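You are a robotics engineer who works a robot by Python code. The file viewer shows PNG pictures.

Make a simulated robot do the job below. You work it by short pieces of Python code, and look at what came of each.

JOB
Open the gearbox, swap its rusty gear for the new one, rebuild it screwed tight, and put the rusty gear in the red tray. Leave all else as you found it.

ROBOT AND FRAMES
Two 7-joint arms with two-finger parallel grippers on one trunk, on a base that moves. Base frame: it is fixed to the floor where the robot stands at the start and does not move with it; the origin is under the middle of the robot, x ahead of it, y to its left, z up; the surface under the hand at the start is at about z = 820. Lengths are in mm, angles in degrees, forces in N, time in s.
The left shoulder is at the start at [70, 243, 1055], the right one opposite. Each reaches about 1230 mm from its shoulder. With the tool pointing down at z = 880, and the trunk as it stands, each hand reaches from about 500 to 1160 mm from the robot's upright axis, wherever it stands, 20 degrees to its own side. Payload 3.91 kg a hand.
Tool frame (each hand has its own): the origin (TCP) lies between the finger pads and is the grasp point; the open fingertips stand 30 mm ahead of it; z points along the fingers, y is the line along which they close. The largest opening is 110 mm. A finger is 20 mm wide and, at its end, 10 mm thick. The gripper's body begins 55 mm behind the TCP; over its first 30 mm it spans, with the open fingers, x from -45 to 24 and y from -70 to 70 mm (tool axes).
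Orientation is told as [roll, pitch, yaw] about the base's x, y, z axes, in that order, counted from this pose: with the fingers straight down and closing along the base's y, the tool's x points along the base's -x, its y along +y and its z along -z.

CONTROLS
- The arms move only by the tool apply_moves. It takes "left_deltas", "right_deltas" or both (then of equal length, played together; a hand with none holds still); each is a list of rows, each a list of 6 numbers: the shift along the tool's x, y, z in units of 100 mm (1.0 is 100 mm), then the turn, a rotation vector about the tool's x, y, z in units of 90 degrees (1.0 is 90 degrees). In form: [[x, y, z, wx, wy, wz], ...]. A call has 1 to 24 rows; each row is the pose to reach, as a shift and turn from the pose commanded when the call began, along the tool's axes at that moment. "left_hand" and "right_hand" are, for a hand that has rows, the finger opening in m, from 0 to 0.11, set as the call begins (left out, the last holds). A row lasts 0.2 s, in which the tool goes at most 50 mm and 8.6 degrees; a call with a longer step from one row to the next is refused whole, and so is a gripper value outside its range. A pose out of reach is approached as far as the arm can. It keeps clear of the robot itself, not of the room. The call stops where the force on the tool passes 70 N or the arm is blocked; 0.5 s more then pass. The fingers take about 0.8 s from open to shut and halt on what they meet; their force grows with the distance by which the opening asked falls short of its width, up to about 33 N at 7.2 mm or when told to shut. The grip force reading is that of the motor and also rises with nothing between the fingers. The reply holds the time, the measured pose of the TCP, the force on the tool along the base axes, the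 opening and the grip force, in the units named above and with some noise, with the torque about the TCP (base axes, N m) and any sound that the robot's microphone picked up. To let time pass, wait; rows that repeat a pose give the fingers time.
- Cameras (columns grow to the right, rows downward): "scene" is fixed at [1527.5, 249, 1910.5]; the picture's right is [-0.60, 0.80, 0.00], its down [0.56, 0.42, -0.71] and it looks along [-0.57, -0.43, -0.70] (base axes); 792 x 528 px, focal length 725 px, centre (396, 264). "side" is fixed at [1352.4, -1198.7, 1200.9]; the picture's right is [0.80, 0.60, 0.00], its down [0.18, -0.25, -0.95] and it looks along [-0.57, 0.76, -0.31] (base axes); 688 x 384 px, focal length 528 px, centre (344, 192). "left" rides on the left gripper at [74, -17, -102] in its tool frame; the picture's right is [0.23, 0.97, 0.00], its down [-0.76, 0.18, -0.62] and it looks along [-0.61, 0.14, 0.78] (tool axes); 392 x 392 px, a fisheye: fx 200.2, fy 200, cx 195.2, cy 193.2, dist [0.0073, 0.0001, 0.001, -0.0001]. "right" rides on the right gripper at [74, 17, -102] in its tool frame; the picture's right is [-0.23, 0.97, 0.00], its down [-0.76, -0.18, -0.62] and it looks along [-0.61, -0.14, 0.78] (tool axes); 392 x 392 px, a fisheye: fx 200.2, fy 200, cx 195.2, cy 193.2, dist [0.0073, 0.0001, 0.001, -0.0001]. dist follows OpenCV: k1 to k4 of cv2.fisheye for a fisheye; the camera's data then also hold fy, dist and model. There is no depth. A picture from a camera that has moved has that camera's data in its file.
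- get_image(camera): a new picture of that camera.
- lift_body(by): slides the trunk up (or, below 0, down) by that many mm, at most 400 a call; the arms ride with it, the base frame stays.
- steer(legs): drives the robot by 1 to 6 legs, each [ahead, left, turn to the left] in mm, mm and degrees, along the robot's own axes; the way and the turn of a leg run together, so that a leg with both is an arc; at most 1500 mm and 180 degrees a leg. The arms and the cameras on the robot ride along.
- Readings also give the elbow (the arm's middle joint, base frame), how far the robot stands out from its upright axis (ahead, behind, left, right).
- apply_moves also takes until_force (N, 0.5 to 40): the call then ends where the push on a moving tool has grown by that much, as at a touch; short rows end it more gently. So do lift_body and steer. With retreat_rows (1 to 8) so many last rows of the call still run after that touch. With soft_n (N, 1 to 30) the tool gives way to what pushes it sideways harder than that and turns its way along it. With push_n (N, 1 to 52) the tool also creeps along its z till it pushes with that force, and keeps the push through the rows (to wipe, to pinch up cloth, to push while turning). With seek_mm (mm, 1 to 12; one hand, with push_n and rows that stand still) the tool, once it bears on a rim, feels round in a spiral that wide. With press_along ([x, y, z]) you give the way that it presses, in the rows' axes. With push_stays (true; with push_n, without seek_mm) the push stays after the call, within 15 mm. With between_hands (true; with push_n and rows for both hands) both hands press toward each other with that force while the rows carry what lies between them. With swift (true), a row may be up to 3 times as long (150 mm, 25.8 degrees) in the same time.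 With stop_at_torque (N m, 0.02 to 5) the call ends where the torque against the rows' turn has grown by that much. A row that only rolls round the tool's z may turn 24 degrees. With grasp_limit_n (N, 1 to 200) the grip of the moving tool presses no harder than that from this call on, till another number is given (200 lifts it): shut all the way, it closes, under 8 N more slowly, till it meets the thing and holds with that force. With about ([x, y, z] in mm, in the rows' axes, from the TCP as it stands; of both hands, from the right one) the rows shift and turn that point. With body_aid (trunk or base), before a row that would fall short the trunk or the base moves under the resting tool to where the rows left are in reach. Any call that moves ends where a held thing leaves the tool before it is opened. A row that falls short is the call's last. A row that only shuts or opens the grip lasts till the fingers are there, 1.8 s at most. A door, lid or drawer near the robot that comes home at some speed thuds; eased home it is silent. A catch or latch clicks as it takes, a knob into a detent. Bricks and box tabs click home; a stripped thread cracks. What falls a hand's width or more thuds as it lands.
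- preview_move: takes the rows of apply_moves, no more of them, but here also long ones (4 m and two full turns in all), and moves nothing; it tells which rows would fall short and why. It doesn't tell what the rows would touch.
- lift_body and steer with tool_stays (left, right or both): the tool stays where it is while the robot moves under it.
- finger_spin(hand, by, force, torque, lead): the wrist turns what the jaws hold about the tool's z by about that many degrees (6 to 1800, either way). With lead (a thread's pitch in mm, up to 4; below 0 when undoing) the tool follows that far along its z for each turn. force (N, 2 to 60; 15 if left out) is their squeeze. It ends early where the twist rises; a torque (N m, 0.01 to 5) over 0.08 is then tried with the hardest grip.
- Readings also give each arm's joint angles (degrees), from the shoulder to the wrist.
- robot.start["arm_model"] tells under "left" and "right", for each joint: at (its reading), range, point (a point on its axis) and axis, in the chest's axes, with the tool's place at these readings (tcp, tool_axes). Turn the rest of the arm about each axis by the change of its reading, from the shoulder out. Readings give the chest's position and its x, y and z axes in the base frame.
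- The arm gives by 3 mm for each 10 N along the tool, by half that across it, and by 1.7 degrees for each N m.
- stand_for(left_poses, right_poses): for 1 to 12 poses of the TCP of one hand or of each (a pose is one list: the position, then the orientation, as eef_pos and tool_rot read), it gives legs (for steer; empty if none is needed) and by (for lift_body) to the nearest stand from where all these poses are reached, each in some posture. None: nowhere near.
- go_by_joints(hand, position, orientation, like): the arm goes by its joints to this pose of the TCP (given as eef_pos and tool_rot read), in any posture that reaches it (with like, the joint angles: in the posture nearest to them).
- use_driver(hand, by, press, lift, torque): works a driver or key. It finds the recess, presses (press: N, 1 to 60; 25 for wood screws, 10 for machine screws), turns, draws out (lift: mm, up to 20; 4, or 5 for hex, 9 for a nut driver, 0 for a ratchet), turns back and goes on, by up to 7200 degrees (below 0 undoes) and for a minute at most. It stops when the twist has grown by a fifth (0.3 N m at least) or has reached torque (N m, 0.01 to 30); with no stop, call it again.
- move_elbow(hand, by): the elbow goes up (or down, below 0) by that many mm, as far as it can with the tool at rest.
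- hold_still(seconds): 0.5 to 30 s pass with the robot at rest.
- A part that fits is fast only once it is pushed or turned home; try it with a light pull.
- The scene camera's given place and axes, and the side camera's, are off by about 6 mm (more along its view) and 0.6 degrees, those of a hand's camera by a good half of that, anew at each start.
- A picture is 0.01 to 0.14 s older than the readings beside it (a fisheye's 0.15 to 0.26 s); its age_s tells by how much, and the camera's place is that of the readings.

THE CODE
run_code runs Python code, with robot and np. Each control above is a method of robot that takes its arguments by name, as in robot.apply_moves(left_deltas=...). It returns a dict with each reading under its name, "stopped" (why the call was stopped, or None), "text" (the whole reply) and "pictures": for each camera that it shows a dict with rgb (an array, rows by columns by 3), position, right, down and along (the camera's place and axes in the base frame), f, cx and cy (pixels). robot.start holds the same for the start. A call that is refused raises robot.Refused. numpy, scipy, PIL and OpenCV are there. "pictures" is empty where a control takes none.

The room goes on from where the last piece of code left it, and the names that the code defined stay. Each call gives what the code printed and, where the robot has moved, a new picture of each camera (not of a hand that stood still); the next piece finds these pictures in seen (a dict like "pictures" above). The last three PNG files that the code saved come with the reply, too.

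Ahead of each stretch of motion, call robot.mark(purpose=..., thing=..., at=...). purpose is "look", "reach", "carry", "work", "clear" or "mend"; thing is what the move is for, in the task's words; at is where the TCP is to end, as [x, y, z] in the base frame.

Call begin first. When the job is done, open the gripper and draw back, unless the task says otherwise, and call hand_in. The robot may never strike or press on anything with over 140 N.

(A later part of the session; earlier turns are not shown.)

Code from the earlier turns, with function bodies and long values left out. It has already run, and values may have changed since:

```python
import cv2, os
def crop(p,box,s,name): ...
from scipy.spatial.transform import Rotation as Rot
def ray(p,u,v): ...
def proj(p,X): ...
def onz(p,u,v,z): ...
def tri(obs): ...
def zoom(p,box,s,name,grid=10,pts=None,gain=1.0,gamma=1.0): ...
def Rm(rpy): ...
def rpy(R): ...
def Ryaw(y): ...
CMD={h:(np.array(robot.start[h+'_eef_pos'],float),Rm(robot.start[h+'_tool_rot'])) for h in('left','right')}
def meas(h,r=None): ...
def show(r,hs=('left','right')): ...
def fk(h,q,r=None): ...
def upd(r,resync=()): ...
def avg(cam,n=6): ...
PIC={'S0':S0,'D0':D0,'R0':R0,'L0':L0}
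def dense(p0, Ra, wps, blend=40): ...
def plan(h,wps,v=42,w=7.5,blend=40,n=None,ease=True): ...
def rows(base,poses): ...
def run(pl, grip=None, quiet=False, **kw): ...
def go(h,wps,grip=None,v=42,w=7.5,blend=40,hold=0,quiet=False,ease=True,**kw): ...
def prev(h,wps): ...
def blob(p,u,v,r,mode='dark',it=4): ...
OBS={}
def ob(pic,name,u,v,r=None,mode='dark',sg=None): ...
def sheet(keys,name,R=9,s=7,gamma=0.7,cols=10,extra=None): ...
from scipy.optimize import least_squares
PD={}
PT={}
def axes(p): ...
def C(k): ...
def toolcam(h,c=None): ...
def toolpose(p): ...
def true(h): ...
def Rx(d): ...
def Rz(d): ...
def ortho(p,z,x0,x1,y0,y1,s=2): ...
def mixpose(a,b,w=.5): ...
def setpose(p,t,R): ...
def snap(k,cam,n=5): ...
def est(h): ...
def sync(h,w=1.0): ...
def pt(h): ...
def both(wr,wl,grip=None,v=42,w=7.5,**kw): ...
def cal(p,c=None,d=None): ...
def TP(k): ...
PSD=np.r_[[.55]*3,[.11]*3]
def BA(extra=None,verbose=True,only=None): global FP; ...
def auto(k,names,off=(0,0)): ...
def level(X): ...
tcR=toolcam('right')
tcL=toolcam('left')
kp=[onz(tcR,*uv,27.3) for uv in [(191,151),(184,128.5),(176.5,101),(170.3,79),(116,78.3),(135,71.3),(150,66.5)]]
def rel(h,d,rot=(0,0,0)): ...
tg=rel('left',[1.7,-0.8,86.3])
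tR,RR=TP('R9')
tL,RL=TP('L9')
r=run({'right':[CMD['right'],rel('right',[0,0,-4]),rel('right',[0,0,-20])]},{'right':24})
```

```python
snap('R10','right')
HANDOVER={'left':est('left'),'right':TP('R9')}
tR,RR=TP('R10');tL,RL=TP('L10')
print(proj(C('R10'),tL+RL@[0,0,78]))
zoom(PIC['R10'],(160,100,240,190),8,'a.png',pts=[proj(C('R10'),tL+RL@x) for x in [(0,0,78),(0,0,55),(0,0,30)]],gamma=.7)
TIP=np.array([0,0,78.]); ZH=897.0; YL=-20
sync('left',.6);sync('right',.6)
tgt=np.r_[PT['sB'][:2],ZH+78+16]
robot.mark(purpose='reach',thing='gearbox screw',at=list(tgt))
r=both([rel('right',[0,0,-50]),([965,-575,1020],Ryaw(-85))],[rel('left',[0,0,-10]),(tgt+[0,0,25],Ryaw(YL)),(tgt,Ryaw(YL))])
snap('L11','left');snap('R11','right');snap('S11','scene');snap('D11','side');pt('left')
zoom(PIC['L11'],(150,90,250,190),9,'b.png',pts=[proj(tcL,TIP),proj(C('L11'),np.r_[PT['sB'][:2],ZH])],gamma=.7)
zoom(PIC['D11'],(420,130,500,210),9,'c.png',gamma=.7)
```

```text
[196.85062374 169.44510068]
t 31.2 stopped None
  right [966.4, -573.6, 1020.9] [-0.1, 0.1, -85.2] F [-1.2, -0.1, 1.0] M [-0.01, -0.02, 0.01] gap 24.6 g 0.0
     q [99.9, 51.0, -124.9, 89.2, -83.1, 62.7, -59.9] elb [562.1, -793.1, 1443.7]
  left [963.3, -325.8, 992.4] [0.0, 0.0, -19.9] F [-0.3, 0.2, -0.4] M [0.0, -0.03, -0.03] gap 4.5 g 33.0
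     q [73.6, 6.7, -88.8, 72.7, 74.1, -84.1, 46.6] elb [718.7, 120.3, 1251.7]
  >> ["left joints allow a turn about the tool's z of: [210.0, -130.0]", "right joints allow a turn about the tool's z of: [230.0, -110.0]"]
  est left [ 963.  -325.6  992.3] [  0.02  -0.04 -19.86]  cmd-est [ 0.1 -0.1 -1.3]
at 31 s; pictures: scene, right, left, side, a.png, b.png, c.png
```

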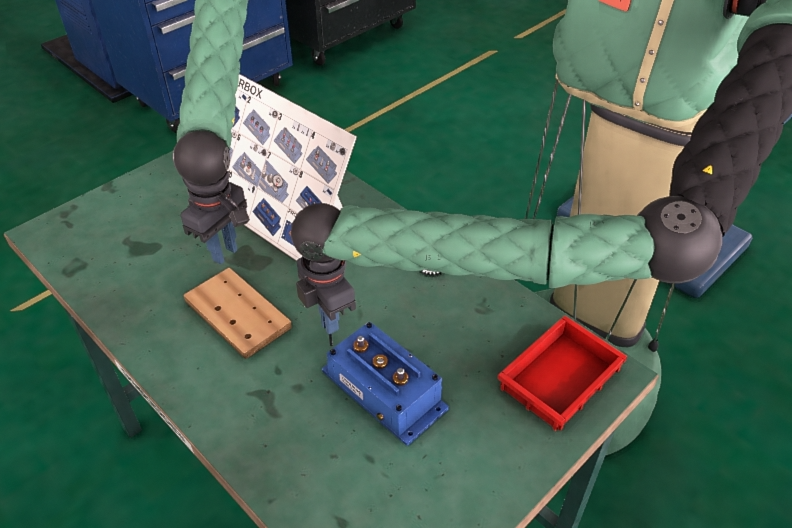

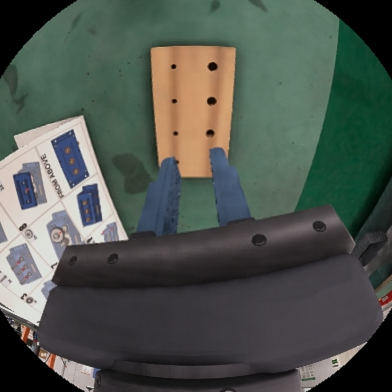

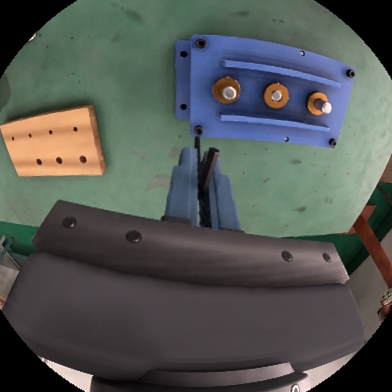

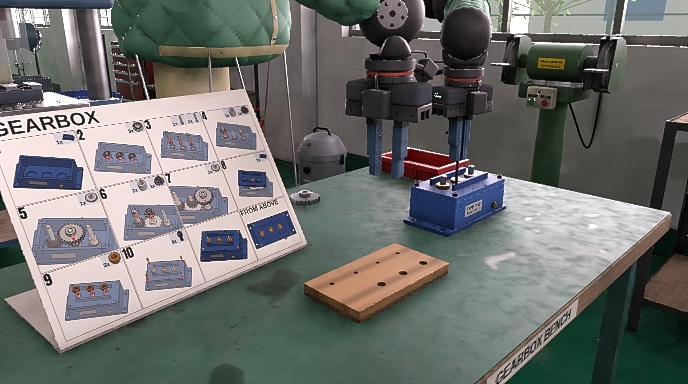

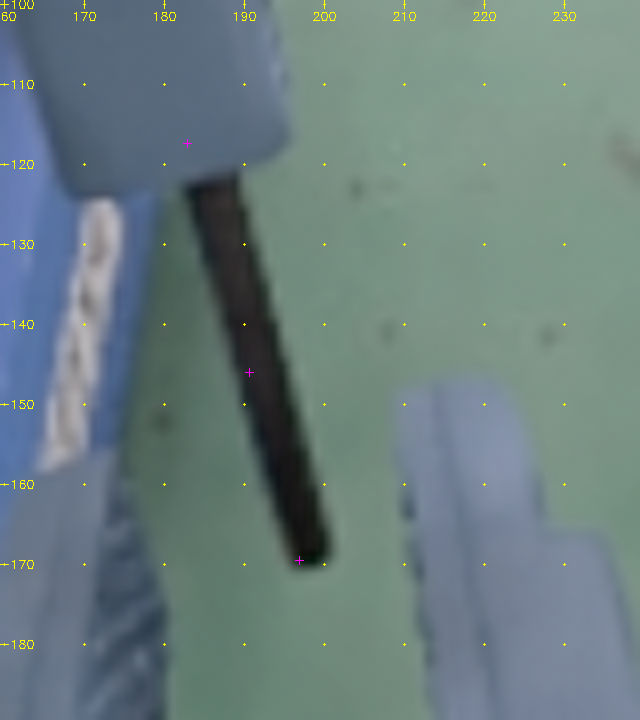

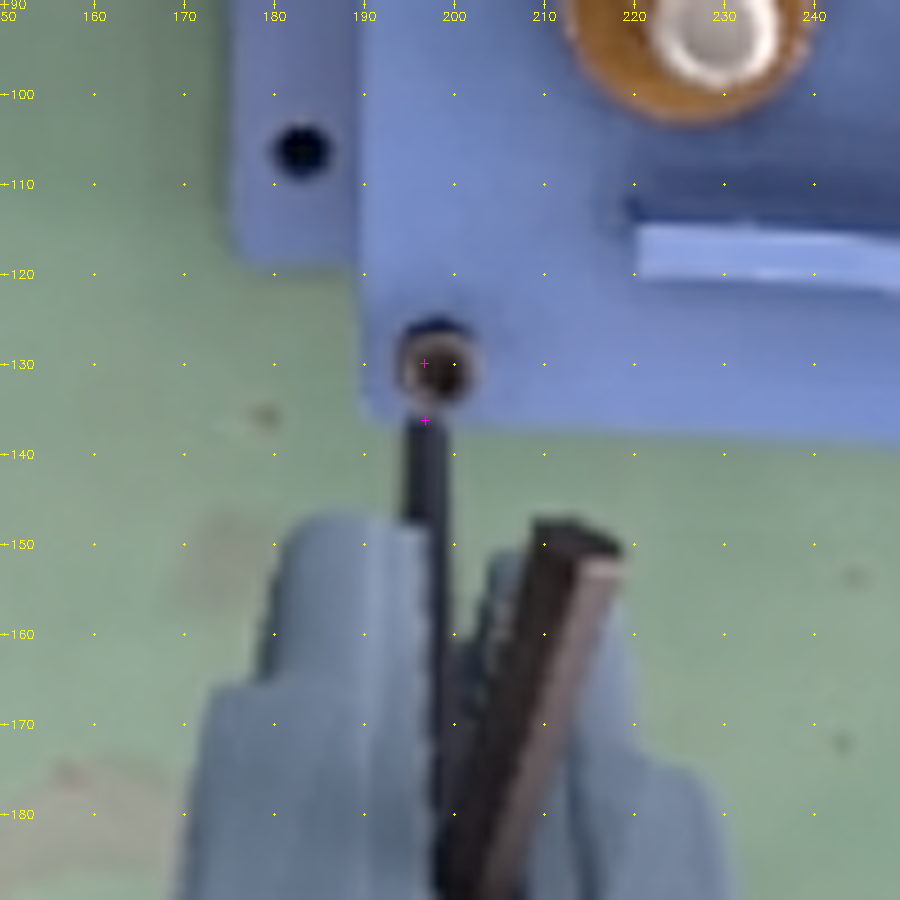

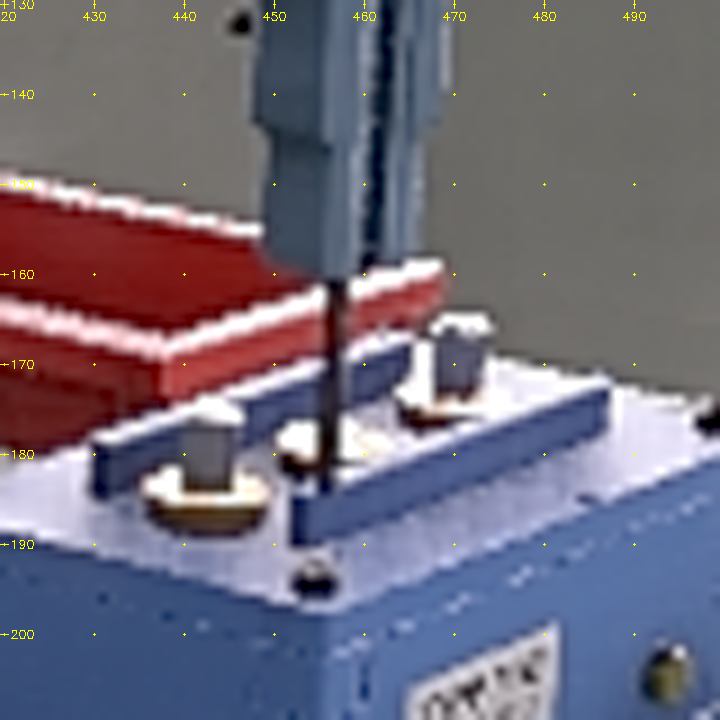

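```python
new=auto('L11',['sA','sC','sD','fA','fB','h1','h2','h3','h4','H1','H2','H3','sp1','sp2','sp3','sp4','sp5','b2'],off=(1,.5))+auto('R11',['h2','h3','h4','H1','H2','H3'])
sheet(new,'a.png',R=10,s=6)
BA(level,only=['sA','sB','sC','sD','b1','b2','b3','h1','h2','h3','h4','H1','H2','H3'])
tcR=toolcam('right');tcL=toolcam('left')
t,R=TP('L11');print(t,rpy(R),PD['L11'].round(2))
print(onz(C('L11'),198.3,130.6,ZH), t+R@TIP, onz(tcL,196.7,136.2,78))
zoom(PIC['L11'],(170,25,365,155),7,'b.png',gamma=.8)
```

```text
cost 72.2 n 316 FP [ 9.9 29.4]
left [-1.49  1.49  4.47  0.19 -0.11  0.06] [0.54 0.53 0.73 0.1  0.1  0.09]
right [-0.9  -0.28  0.07 -0.1   0.44  0.31] [0.37 0.45 0.51 0.1  0.09 0.09]
scene [ 1.03  1.84 -1.08 -0.23 -0.32  0.03] [3.45 3.63 2.62 0.16 0.15 0.11]
side [-2.07 -1.95  2.05 -0.22  0.21 -0.11] [2.55 2.67 2.67 0.17 0.16 0.17]
  H1 [ 985.1 -610.7  837.4] [0.5 0.6 0.5]
  H2 [ 992.5 -561.4  837.4] [0.5 0.5 0.5]
  H3 [1000.  -512.   837.4] [0.5 0.5 0.5]
  b1 [ 922.6 -293.9  897.9] [0.6 0.5 0.6]
  b2 [ 929.8 -244.3  897.9] [0.5 0.5 0.6]
  b3 [ 936.7 -194.8  897.9] [0.6 0.6 0.6]
  h1 [ 925.7 -652.4  837.3] [0.6 0.7 0.5]
  h2 [ 933.3 -603.1  837.3] [0.6 0.6 0.5]
  h3 [ 940.9 -553.6  837.4] [0.5 0.5 0.5]
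  h4 [ 948.5 -504.3  837.4] [0.5 0.5 0.5]
  sA [ 875.7 -313.   894.3] [0.5 0.4 0.5]
  sB [ 962.6 -325.6  894.3] [0.5 0.4 0.5]
  sC [ 985.8 -161.7  894.3] [0.5 0.5 0.5]
  sD [ 898.5 -149.7  894.3] [0.6 0.6 0.5]
{('S0', 'kl'): [-0.9, -0.1], ('L8', 'sA'): [-0.1, 0.8], ('R4', 'f1-1'): [1.5, -0.4], ('R4', 'f-1-1'): [1.7, 0.1], ('R4', 'f11'): [-1.0, 0.4], ('R3', 'f11'): [-1.1, 0.8], ('R3', 'f1-1'): [0.5, -0.9], ('R3', 'f-1-1'): [1.6, 0.3], ('R1', 'f-11'): [-1.0, 1.0], ('L8', 'f1-1'): [2.1, 0.9], ('L8', 'f-11'): [-1.0, 0.1], ('R6', 'f11'): [-1.2, 0.2], ('R6', 'f1-1'): [1.0, -0.2]}
[ 962.11955698 -326.15192385  992.25459175] [ 8.15686875e-02 -5.90040650e-03 -1.99046183e+01] [-0.89 -0.52 -0.01  0.07  0.01 -0.04]
[ 962.75095214 -324.7221858   897.        ] [ 962.16491521 -326.05024822  914.25467121] [ 0.22826755 -0.42847925 78.        ]
at 31 s; pictures: a.png, b.png
```

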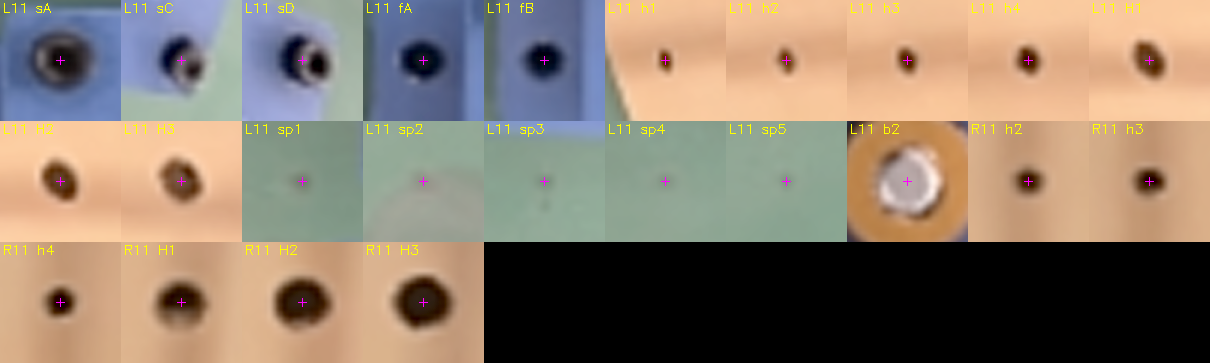

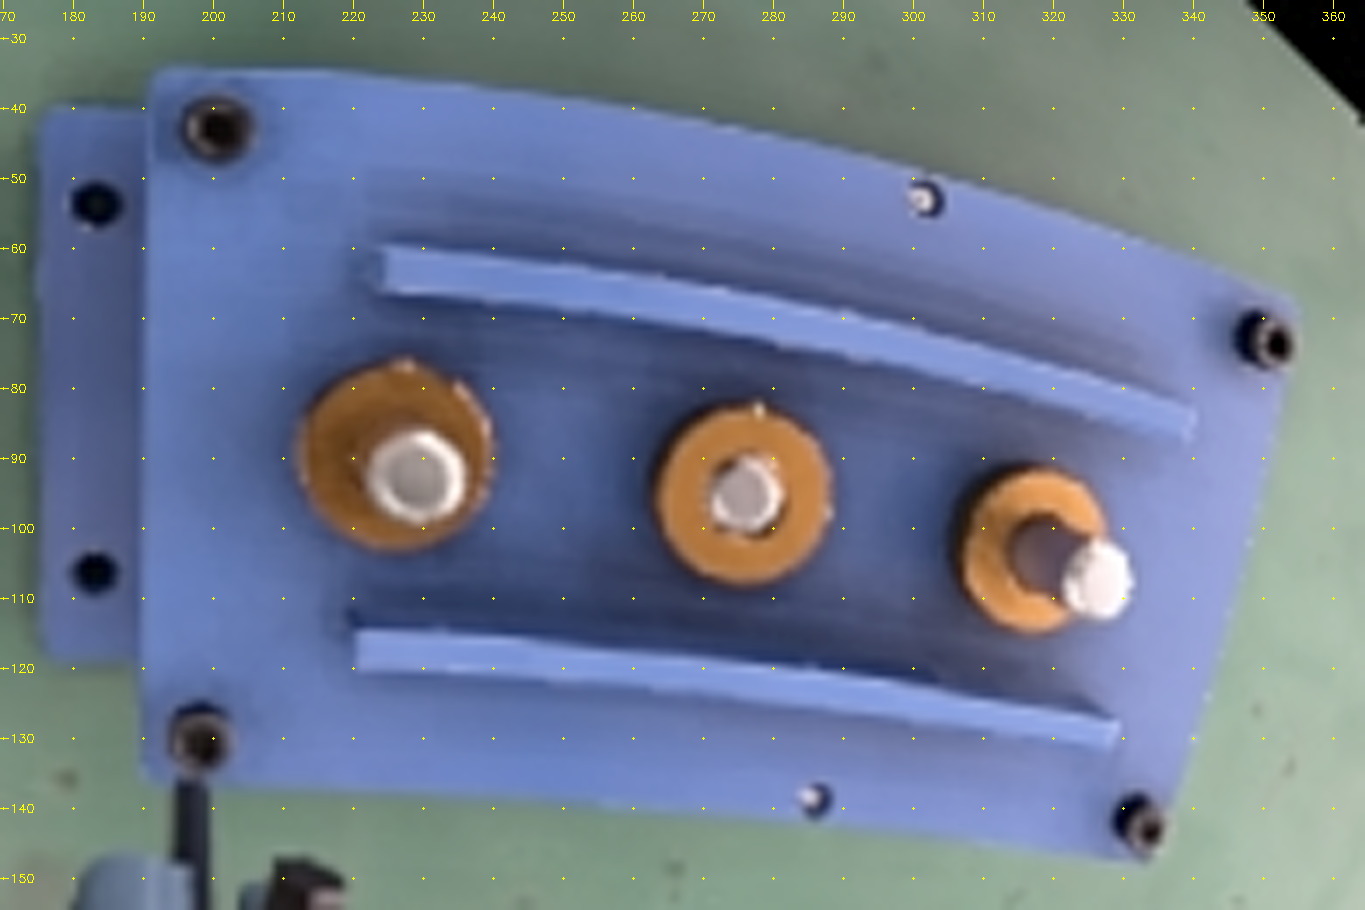

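```python
def extra(r): return [l for l in r['text'].split('\n') if not l.startswith(('time_s','left_','right_','trunk travel','robot x','stands out','chest','left joints','right joints'))]
CMD['left']=TP('L11')
SC={'A':np.array([875.7,-313.0]),'B':np.array([962.7,-325.3]),'C':np.array([985.8,-161.7]),'D':np.array([898.6,-149.5])}
tgt=np.r_[SC['B']+[0,0.3],ZH+78+5]
robot.mark(purpose='reach',thing='gearbox screw',at=list(tgt))
r=go('left',[(tgt,Ryaw(YL))],v=15,quiet=True)
robot.mark(purpose='work',thing='gearbox screw',at=list(tgt-[0,0,8]))
r=upd(robot.use_driver(hand='left',by=-360,press=10,lift=5,torque=3.0)); show(r,['left']); print(extra(r))
sync('left');snap('L12','left');pt('left')
zoom(PIC['L12'],(130,60,290,200),7,'a.png',pts=[proj(tcL,TIP),proj(C('L12'),np.r_[SC['B'],ZH])],gamma=.7)
```

```text
t 97.2 stopped None
  left [963.3, -324.3, 979.5] [-0.4, 1.9, 61.5] F [-0.6, -0.7, -0.2] M [0.02, 0.01, 0.0] gap 4.5 g 32.7
     q [40.7, -11.5, -32.1, 72.3, 15.4, -110.9, 98.9] elb [565.6, -34.4, 1026.0]
['turned: -151.0']
  est left [ 962.9 -324.   979.7] [-0.37  1.91 61.41]  cmd-est [0. 0. 0.]
at 97 s; pictures: scene, left, side, a.png
```

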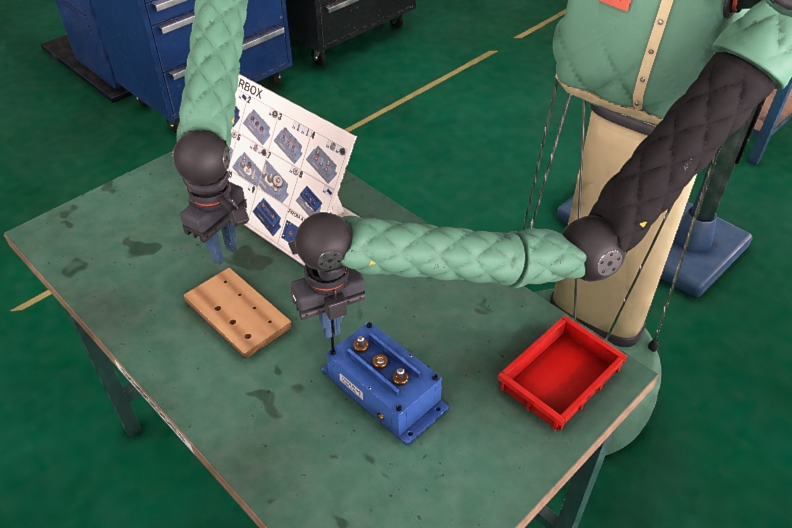

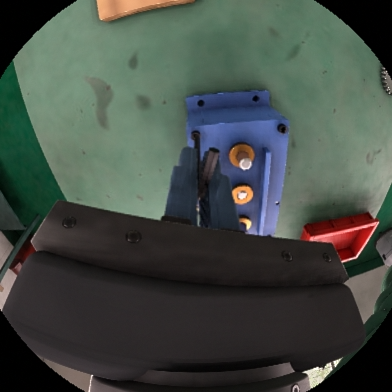

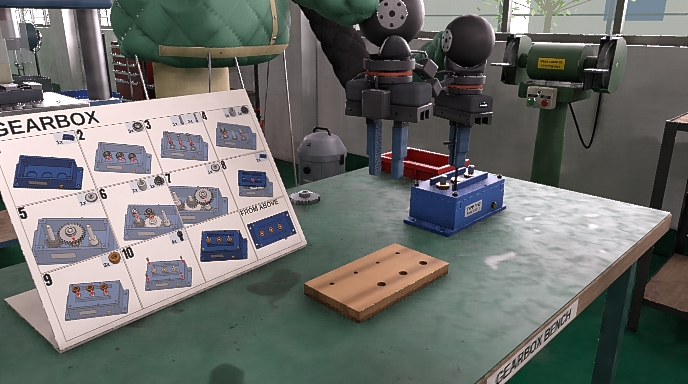

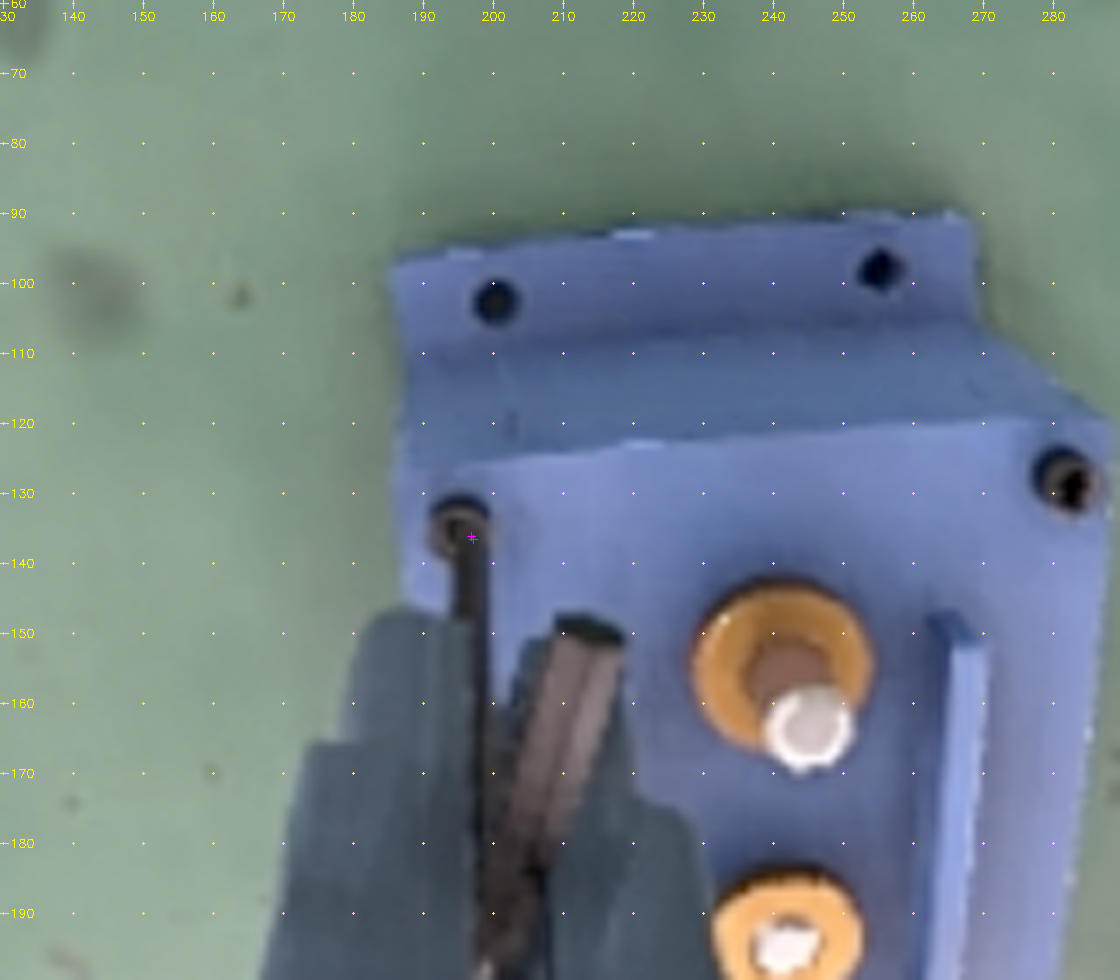

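```python
snap('S12','scene');snap('D12','side')
def shift(k0,k1,u,v,R=7):
    a=cv2.cvtColor(PIC[k0]['rgb'],cv2.COLOR_RGB2GRAY).astype(np.float32);b=cv2.cvtColor(PIC[k1]['rgb'],cv2.COLOR_RGB2GRAY).astype(np.float32)
    u,v=int(round(u)),int(round(v)); W=np.array([[1,0,4],[0,1,4]],np.float32)
    try: cc,W=cv2.findTransformECC(a[v-R:v+R+1,u-R:u+R+1],b[v-R-4:v+R+5,u-R-4:u+R+5],W,cv2.MOTION_TRANSLATION,(3,60,1e-5),None,1)
    except Exception as e: return None
    return (W[:,2]-4).round(2).tolist(),round(cc,2)
def boxmoved(k):
    print('box shift px',[shift('S0',k,*uv) for uv in [(410,433),(437,408),(379,416),(341,377),(361,393),(323,368)]])
boxmoved('S12')
new=auto('L12',['sA','fA','fB','sp1','sp2','sp3','sp4','sp5'],off=(-1,-1))
sheet(new,'a.png',R=10,s=6)
ob('L12','t1',245,163);ob('L11','t1',229,92.3);ob('L11','t3',326.3,107.3);ob('L11','t2',275.8,95);ob('L11','sB',198.1,129.7,sg=.4);ob('L12','sB',195.2,134.4,sg=.5)
BA(level,only=['sA','sB','sC','sD'])
tcR=toolcam('right');tcL=toolcam('left')
t,R=TP('L12');print(t,rpy(R),PD['L12'].round(2)); print(t+R@TIP, onz(tcL,196.7,136.2,78))
```

```text
box shift px [([-0.15000000596046448, -0.019999999552965164], 0.96), ([-0.029999999329447746, -0.05000000074505806], 0.96), ([0.009999999776482582, 0.0], 0.98), ([-0.009999999776482582, 0.0], 1.0), ([-0.0, 0.009999999776482582], 1.0), ([-0.009999999776482582, 0.17000000178813934], 0.98)]
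cost 89.1 n 344 FP [ 9.9 29.2]
left [-1.19  1.72  4.96  0.2  -0.13  0.05] [0.53 0.51 0.65 0.09 0.1  0.08]
right [-0.82 -0.14  0.33 -0.1   0.44  0.32] [0.36 0.46 0.49 0.1  0.09 0.09]
scene [ 0.96  2.06 -1.07 -0.23 -0.33  0.05] [3.45 3.63 2.64 0.16 0.15 0.11]
side [-2.02 -2.15  1.98 -0.25  0.22 -0.11] [2.55 2.65 2.68 0.17 0.16 0.17]
  sA [ 876.1 -313.   894.2] [0.5 0.4 0.5]
  sB [ 963.  -325.5  894.2] [0.4 0.4 0.5]
  sC [ 986.2 -161.8  894.2] [0.5 0.5 0.5]
  sD [ 899.  -149.7  894.2] [0.6 0.6 0.5]
{('S0', 'kl'): [-0.9, -0.0], ('L8', 'sA'): [-0.1, 0.8], ('L12', 'sp3'): [-2.4, -0.7], ('R4', 'f1-1'): [1.4, -0.4], ('R4', 'f-1-1'): [1.6, -0.0], ('R4', 'f11'): [-1.0, 0.4], ('R3', 'f11'): [-1.1, 0.7], ('R3', 'f1-1'): [0.3, -0.9], ('R3', 'f-1-1'): [1.4, 0.2], ('R1', 'f-11'): [-0.9, 0.8], ('L8', 'f1-1'): [1.6, 0.7], ('L8', 'f-11'): [-1.2, -0.1], ('R6', 'f11'): [-1.3, 0.2], ('R6', 'f1-1'): [0.9, -0.2]}
[ 962.28103752 -323.6168888   979.6248469 ] [-0.33806075  1.89206191 61.43130266] [-0.6   0.38 -0.07  0.03  0.02  0.02]
[ 961.45370217 -326.09867715  901.66872948] [-4.90556267e-02 -1.31818683e-01  7.80000000e+01]
at 97 s; pictures: a.png
```

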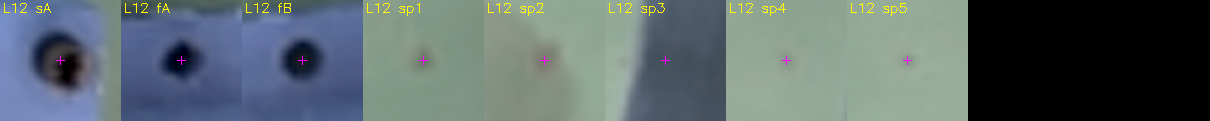

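```python
OBS.pop(('L12','sp3'))
SC={k:PT['s'+k][:2].copy() for k in 'ABCD'}
robot.mark(purpose='reach',thing='gearbox screw',at=[*SC['A'],ZH+78+4])
r=upd(robot.move_elbow(hand='left',by=320)); show(r,['left'])
CMD['left']=mixpose(TP('L12'),est('left'),.5)
YL=-30
p0=CMD['left'][0]
r=go('left',[(p0+[0,0,22],Ryaw(55)),(np.r_[SC['A'],ZH+78+26],Ryaw(YL+6)),(np.r_[SC['A'],ZH+78+7],Ryaw(YL))],w=8.2)
snap('L13','left');pt('left')
zoom(PIC['L13'],(170,110,230,160),14,'a.png',pts=[proj(tcL,TIP),proj(C('L13'),np.r_[SC['A'],ZH])],gamma=.6)
```

```text
t 100.3 stopped None
  left [962.4, -324.6, 978.9] [-0.6, 2.1, 61.5] F [0.2, -0.8, 0.1] M [-0.03, -0.01, 0.01] gap 4.5 g 32.9
     q [86.5, 4.9, -110.7, 72.6, 93.8, -66.7, 128.8] elb [737.3, 105.9, 1356.5]
t 103.2 stopped None
  left [876.2, -311.8, 979.1] [-0.1, 0.2, -29.7] F [0.8, -1.2, -0.1] M [0.05, 0.01, -0.02] gap 4.5 g 33.0
     q [88.3, 8.3, -112.2, 87.0, 88.9, -67.1, 49.5] elb [739.4, 137.0, 1369.8]
  >> ["left joints allow a turn about the tool's z of: [220.0, -120.0]"]
  est left [ 875.7 -312.4  979.2] [ -0.08   0.13 -29.71]  cmd-est [ 0.3 -0.6  2.8]
at 103 s; pictures: scene, left, side, a.png
```

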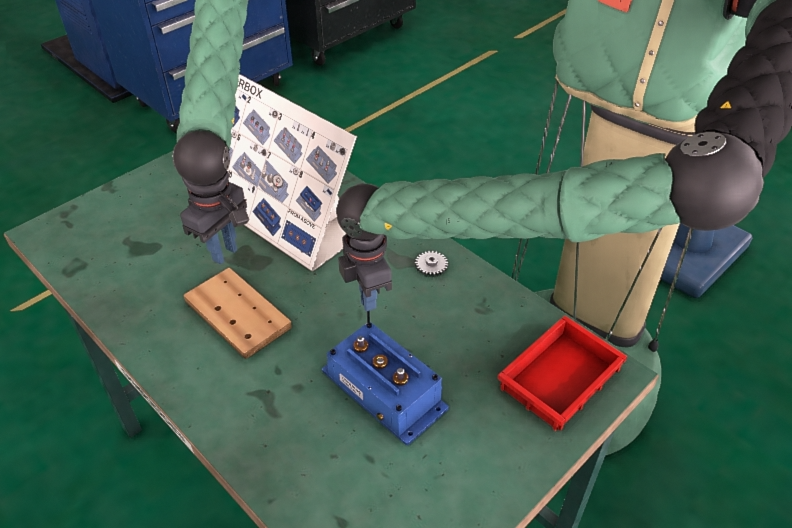

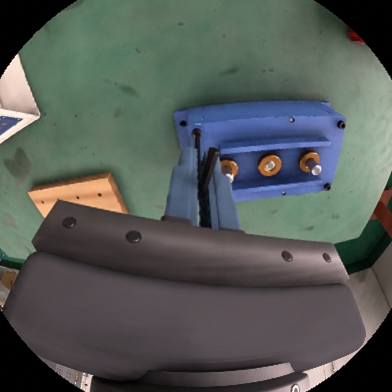

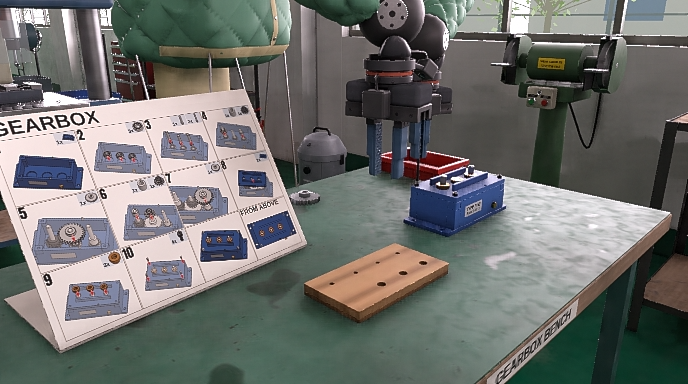

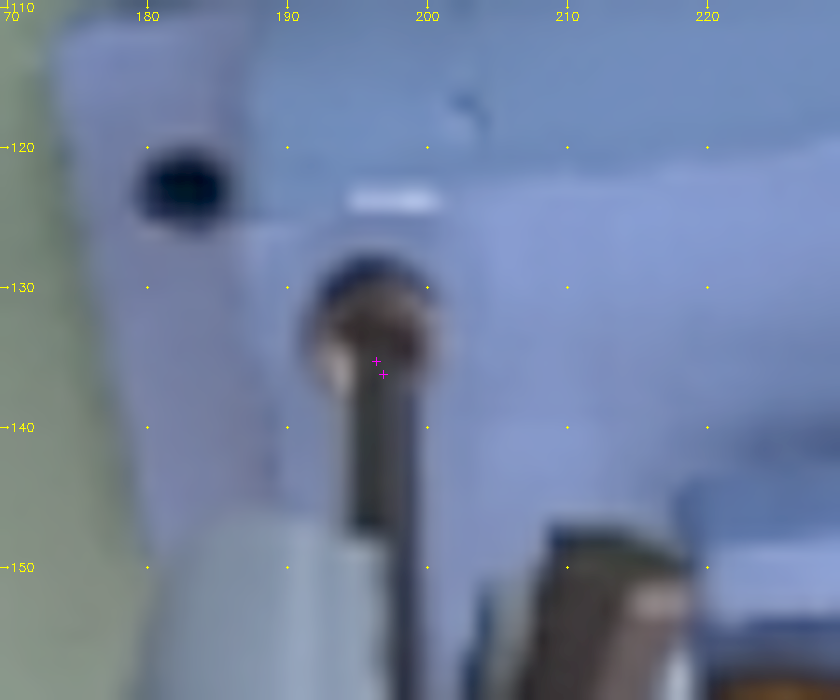

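```python
def pnp(k,verbose=True):
    ks=[(n,v) for (kk,n),v in OBS.items() if kk==k and n in PT]
    X=np.array([PT[n] for n,v in ks]);a=np.array([v for n,v in ks])
    f=lambda d:np.r_[((proj(cal(PIC[k],None,d),X)-a[:,:2])/a[:,2:3]).ravel(),d/PSD]
    s=least_squares(f,np.zeros(6),loss='soft_l1'); PD[k]=s.x
    if verbose: print('  pnp',k,s.x.round(2),{n:e.round(1).tolist() for (n,v),e in zip(ks,proj(C(k),X)-a[:,:2]) if np.abs(e).max()>.6},len(ks))
    return TP(k)
def intool(h,u,v,z): return onz(toolcam(h),u,v,z)
new=auto('L13',['sC','sD','fA','h4','h3','b2']);ob('L13','sA',196.1,133.1,sg=.4)
t,R=pnp('L13');print(t+R@TIP,PT['sA'],intool('left',196.2,134.0,t[2]-ZH))
d=0.5*(intool('left',196.2,134.0,t[2]-ZH)+R.T@(np.r_[SC['A'],ZH]-t)); print(d)
CMD['left']=(t,R)
robot.mark(purpose='work',thing='gearbox screw',at=[*SC['A'],ZH+74])
p=t+R@[d[0],d[1],0]
r=go('left',[(np.r_[p[:2],ZH+78+0.8],Ryaw(YL))],v=4,quiet=True)
ps=[(CMD['left'][0],Ryaw(YL))]*2+[(CMD['left'][0],Ryaw(YL+a)) for a in np.arange(4,76,4)]
r=run({'left':ps},push_n=7,stop_at_torque=0.15)
snap('L14','left');pt('left')
zoom(PIC['L14'],(170,110,230,160),14,'a.png',pts=[proj(tcL,TIP)],gamma=.6)
```

```text
pnp L13 [ 0.05  0.53  3.05 -0.08 -0.05  0.34] {} 7
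[ 875.64452066 -312.02138181  904.20364205] [ 876.0752342 -313.0317095  894.2123284] [-0.71047666 -0.43598493 85.20340403]
[-0.79353222 -0.54422304 85.20394518]
t 108.9 stopped None
  left [875.1, -314.0, 975.5] [-0.3, -0.2, 41.4] F [-0.9, -1.0, 5.1] M [-0.06, 0.04, -0.03] gap 4.5 g 33.6
     q [85.3, 9.1, -108.8, 86.5, 85.5, -69.8, 120.4] elb [738.5, 145.2, 1345.5]
  >> ["left joints allow a turn about the tool's z of: [290.0, -50.0]"]
  est left [ 876.4 -313.6  976. ] [-0.23 -0.13 41.34]  cmd-est [-1.3 -0.4 -0.5]
at 109 s; pictures: scene, left, side, a.png
```

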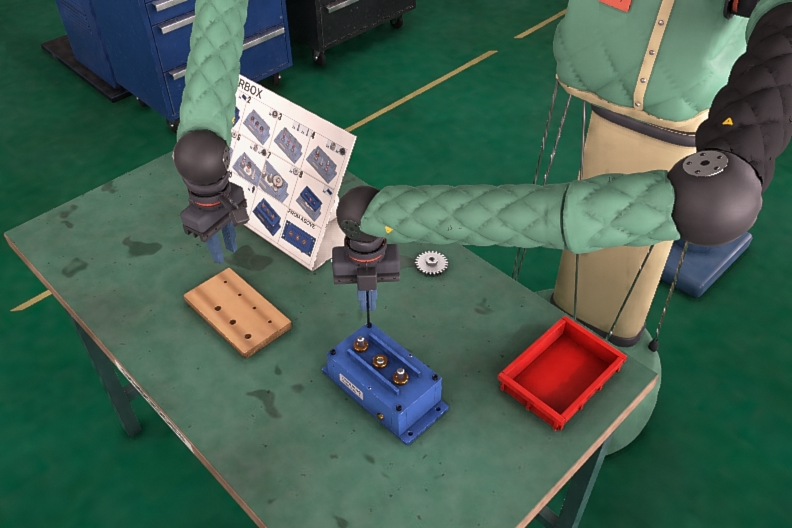

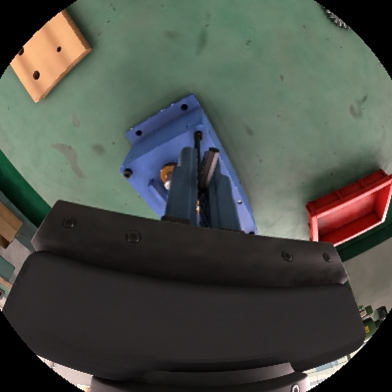

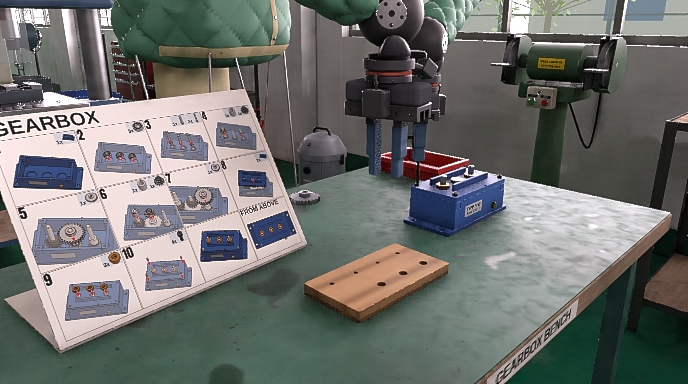

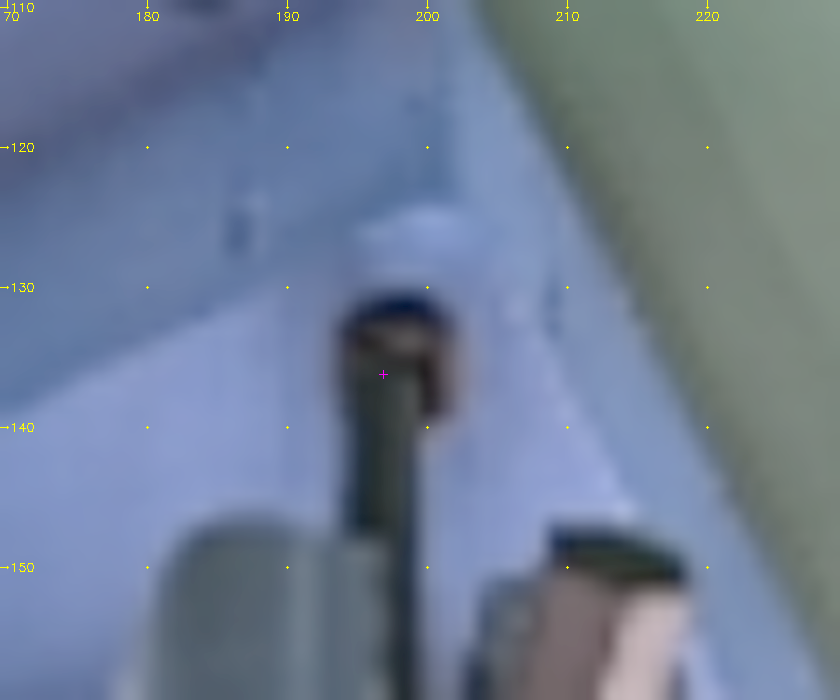

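```python
new=auto('L14',['sB','fB','fA','h4','H3','sp1','sp2','sp4','sp5'])
t,R=pnp('L14');print(t,rpy(R),t+R@TIP,R.T@(np.r_[SC['A'],ZH]-t),intool('left',198,136.7,78))
CMD['left']=(t,R)
y0=rpy(R)[2]; p=t+R@[0,1.1,0]
ps=[(p,R)]*2+[(p,Rz(-a)@R) for a in np.arange(4,76,4)]
r=run({'left':ps},push_n=7,stop_at_torque=0.15)
snap('L15','left');pt('left')
zoom(PIC['L15'],(170,110,230,160),14,'a.png',pts=[proj(tcL,TIP)],gamma=.6)
```

```text
pnp L14 [-0.52 -0.64  0.18 -0.01 -0.01 -0.47] {} 9
[ 875.8871847  -314.22150558  976.19356407] [-0.24523564 -0.12840892 40.86731884] [ 876.23782234 -314.35959461  898.19447443] [-0.74321555  1.1156748  79.19137875] [-0.27114089  1.17626056 78.        ]
t 113.5 stopped stopped in row 20 (left hand): the torque grew by the amount asked; the commanded pose is now the measured one
  left [876.2, -312.5, 971.8] [-0.2, 0.4, -26.7] F [0.3, -0.2, -0.2] M [0.0, -0.01, 0.04] gap 4.6 g 32.8
     q [84.2, 9.4, -107.7, 86.4, 85.1, -70.9, 51.9] elb [733.2, 145.9, 1337.5]
  >> ["left joints allow a turn about the tool's z of: [220.0, -120.0]", 'stopped in row 20 (left hand): the torque grew by the amount asked; the commanded pose is now the measured one']
  est left [ 876.  -312.3  972.2] [ -0.23   0.37 -26.71]  cmd-est [ 0.2 -0.2 -0.4]
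at 114 s; pictures: scene, left, side, a.png
```

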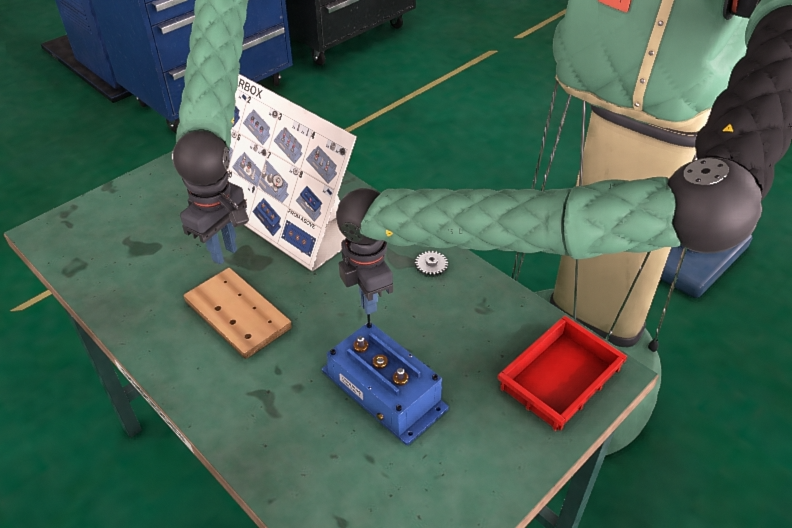

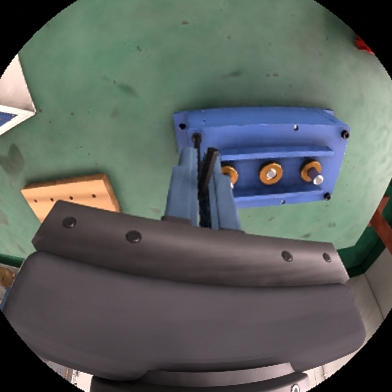

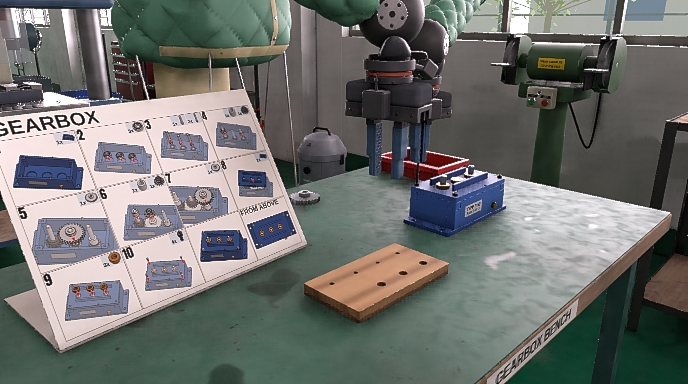

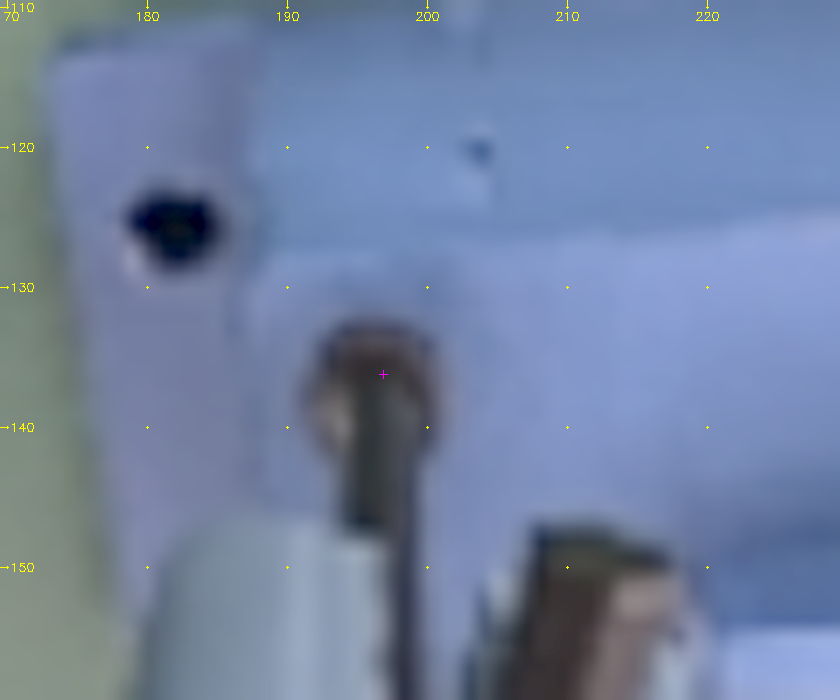

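```python
CMD['left']=est('left'); p,R=CMD['left']
robot.mark(purpose='work',thing='gearbox screw',at=list(p))
a=0;hist=[]
for da in [8,4,4,4,4,4,4,4,4,4]:
    a+=da
    r=run({'left':[(p-[0,0,0.7],Rz(a)@R)]},quiet=True)
    hist.append(r['left_moment'][2])
    print(a,r['time_s'],r['left_tool_rot'],r['left_moment'],r['left_wrist_force'],r['left_finger_gap'],r['left_grasp_force'],extra(r))
    if r['stopped'] or abs(hist[-1])>1.6: break
    if len(hist)>2 and abs(hist[-1])<0.6*np.abs(hist).max() and np.abs(hist).max()>.15: break
```

```text
8 114.1 [0.1, 0.5, -18.7] [0.05, 0.02, -0.03] [0.1, 0.4, 1.0] 4.6 32.5 []
12 114.8 [-0.3, 0.4, -14.6] [-0.04, 0.03, -0.02] [-0.2, -0.6, 2.2] 4.6 33.0 []
16 115.2 [-0.2, 0.7, -11.1] [0.02, 0.03, -0.11] [-1.5, 0.1, 2.5] 4.6 33.0 []
20 115.9 [-0.4, 0.4, -6.8] [-0.03, 0.05, -0.08] [-1.7, -1.2, 2.4] 4.6 33.3 []
24 116.3 [-0.5, 0.6, -3.0] [-0.06, -0.01, -0.02] [-1.7, -1.9, 1.6] 4.6 33.3 []
28 116.8 [-0.4, 0.3, 1.0] [-0.18, 0.04, -0.03] [-0.3, -2.0, 1.6] 4.6 32.8 []
32 117.4 [-0.2, 0.7, 5.1] [-0.12, 0.03, 0.0] [-0.1, -1.7, 2.1] 4.6 33.0 []
36 117.9 [-0.1, 1.0, 9.1] [-0.01, 0.06, -0.02] [-1.7, -0.2, 2.3] 4.6 32.8 []
40 118.4 [-0.4, 0.4, 13.1] [-0.05, 0.1, -0.02] [-1.1, -0.6, 2.6] 4.6 33.0 []
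44 118.9 [-0.5, 0.5, 17.1] [-0.13, 0.03, -0.01] [0.0, -1.8, 2.1] 4.6 33.2 []
at 119 s; pictures: scene, left, side
```

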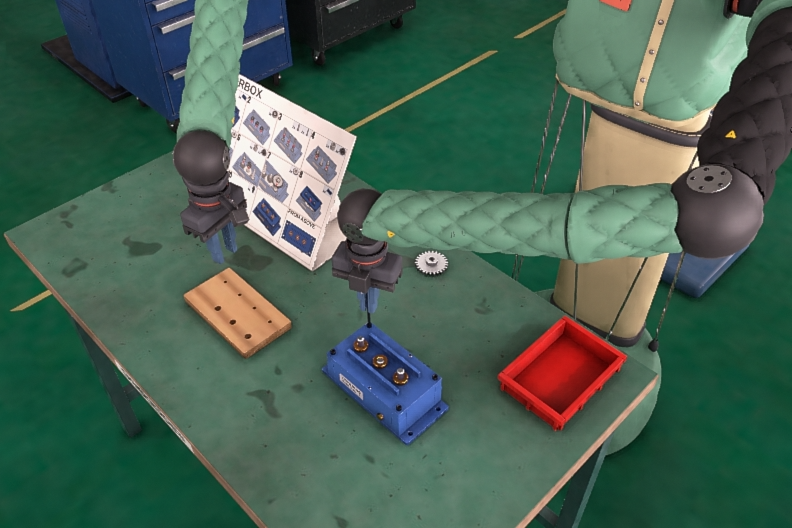

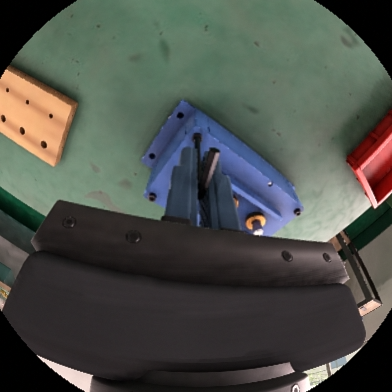

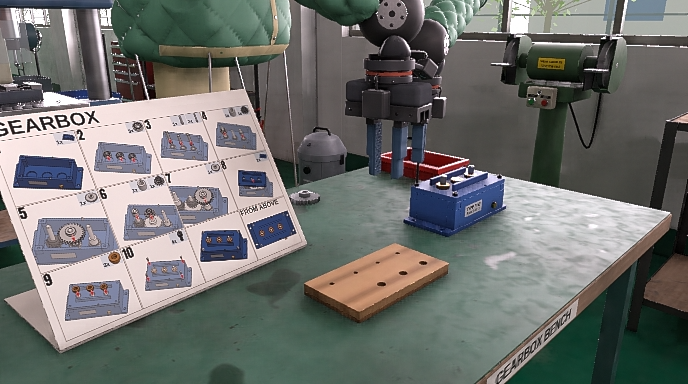

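```python
p,R=CMD['left']
r=run({'left':[(p,Rz(a)@R) for a in (10,25,40,55,62)]},quiet=True); print(r['left_moment'],r['left_wrist_force'],r['left_tool_rot'])
ZK=976.3  # TCP height with the tip on a seated head
robot.mark(purpose='reach',thing='gearbox screw',at=[*SC['D'],ZK+5])
p,R=CMD['left']; YL=-50
r=go('left',[(p+[0,0,14],R,4),(np.r_[SC['A']+[-4,20],ZK+30],Ryaw(58)),(np.r_[SC['D']+[-4,-10],ZK+30],Ryaw(YL+8)),(np.r_[SC['D'],ZK+7],Ryaw(YL))],w=8.2)
snap('L16','left');pt('left')
zoom(PIC['L16'],(170,110,230,160),14,'a.png',pts=[proj(tcL,TIP),proj(C('L16'),np.r_[SC['D'],ZH])],gamma=.6)
```

```text
[-0.26, -0.16, 0.0] [2.2, -4.1, 1.9] [-0.9, 0.5, 79.3]
t 124.7 stopped None
  left [898.8, -148.8, 983.6] [0.2, -0.1, -49.9] F [0.4, 0.5, -0.9] M [0.0, 0.03, 0.0] gap 4.5 g 33.0
     q [86.6, 24.4, -109.5, 94.9, 84.1, -69.1, 22.2] elb [703.8, 284.9, 1362.8]
  >> ["left joints allow a turn about the tool's z of: [190.0, -150.0]"]
  est left [ 898.3 -149.6  983.7] [  0.15  -0.16 -49.94]  cmd-est [ 0.7 -0.1 -0.4]
at 125 s; pictures: scene, left, side, a.png
```

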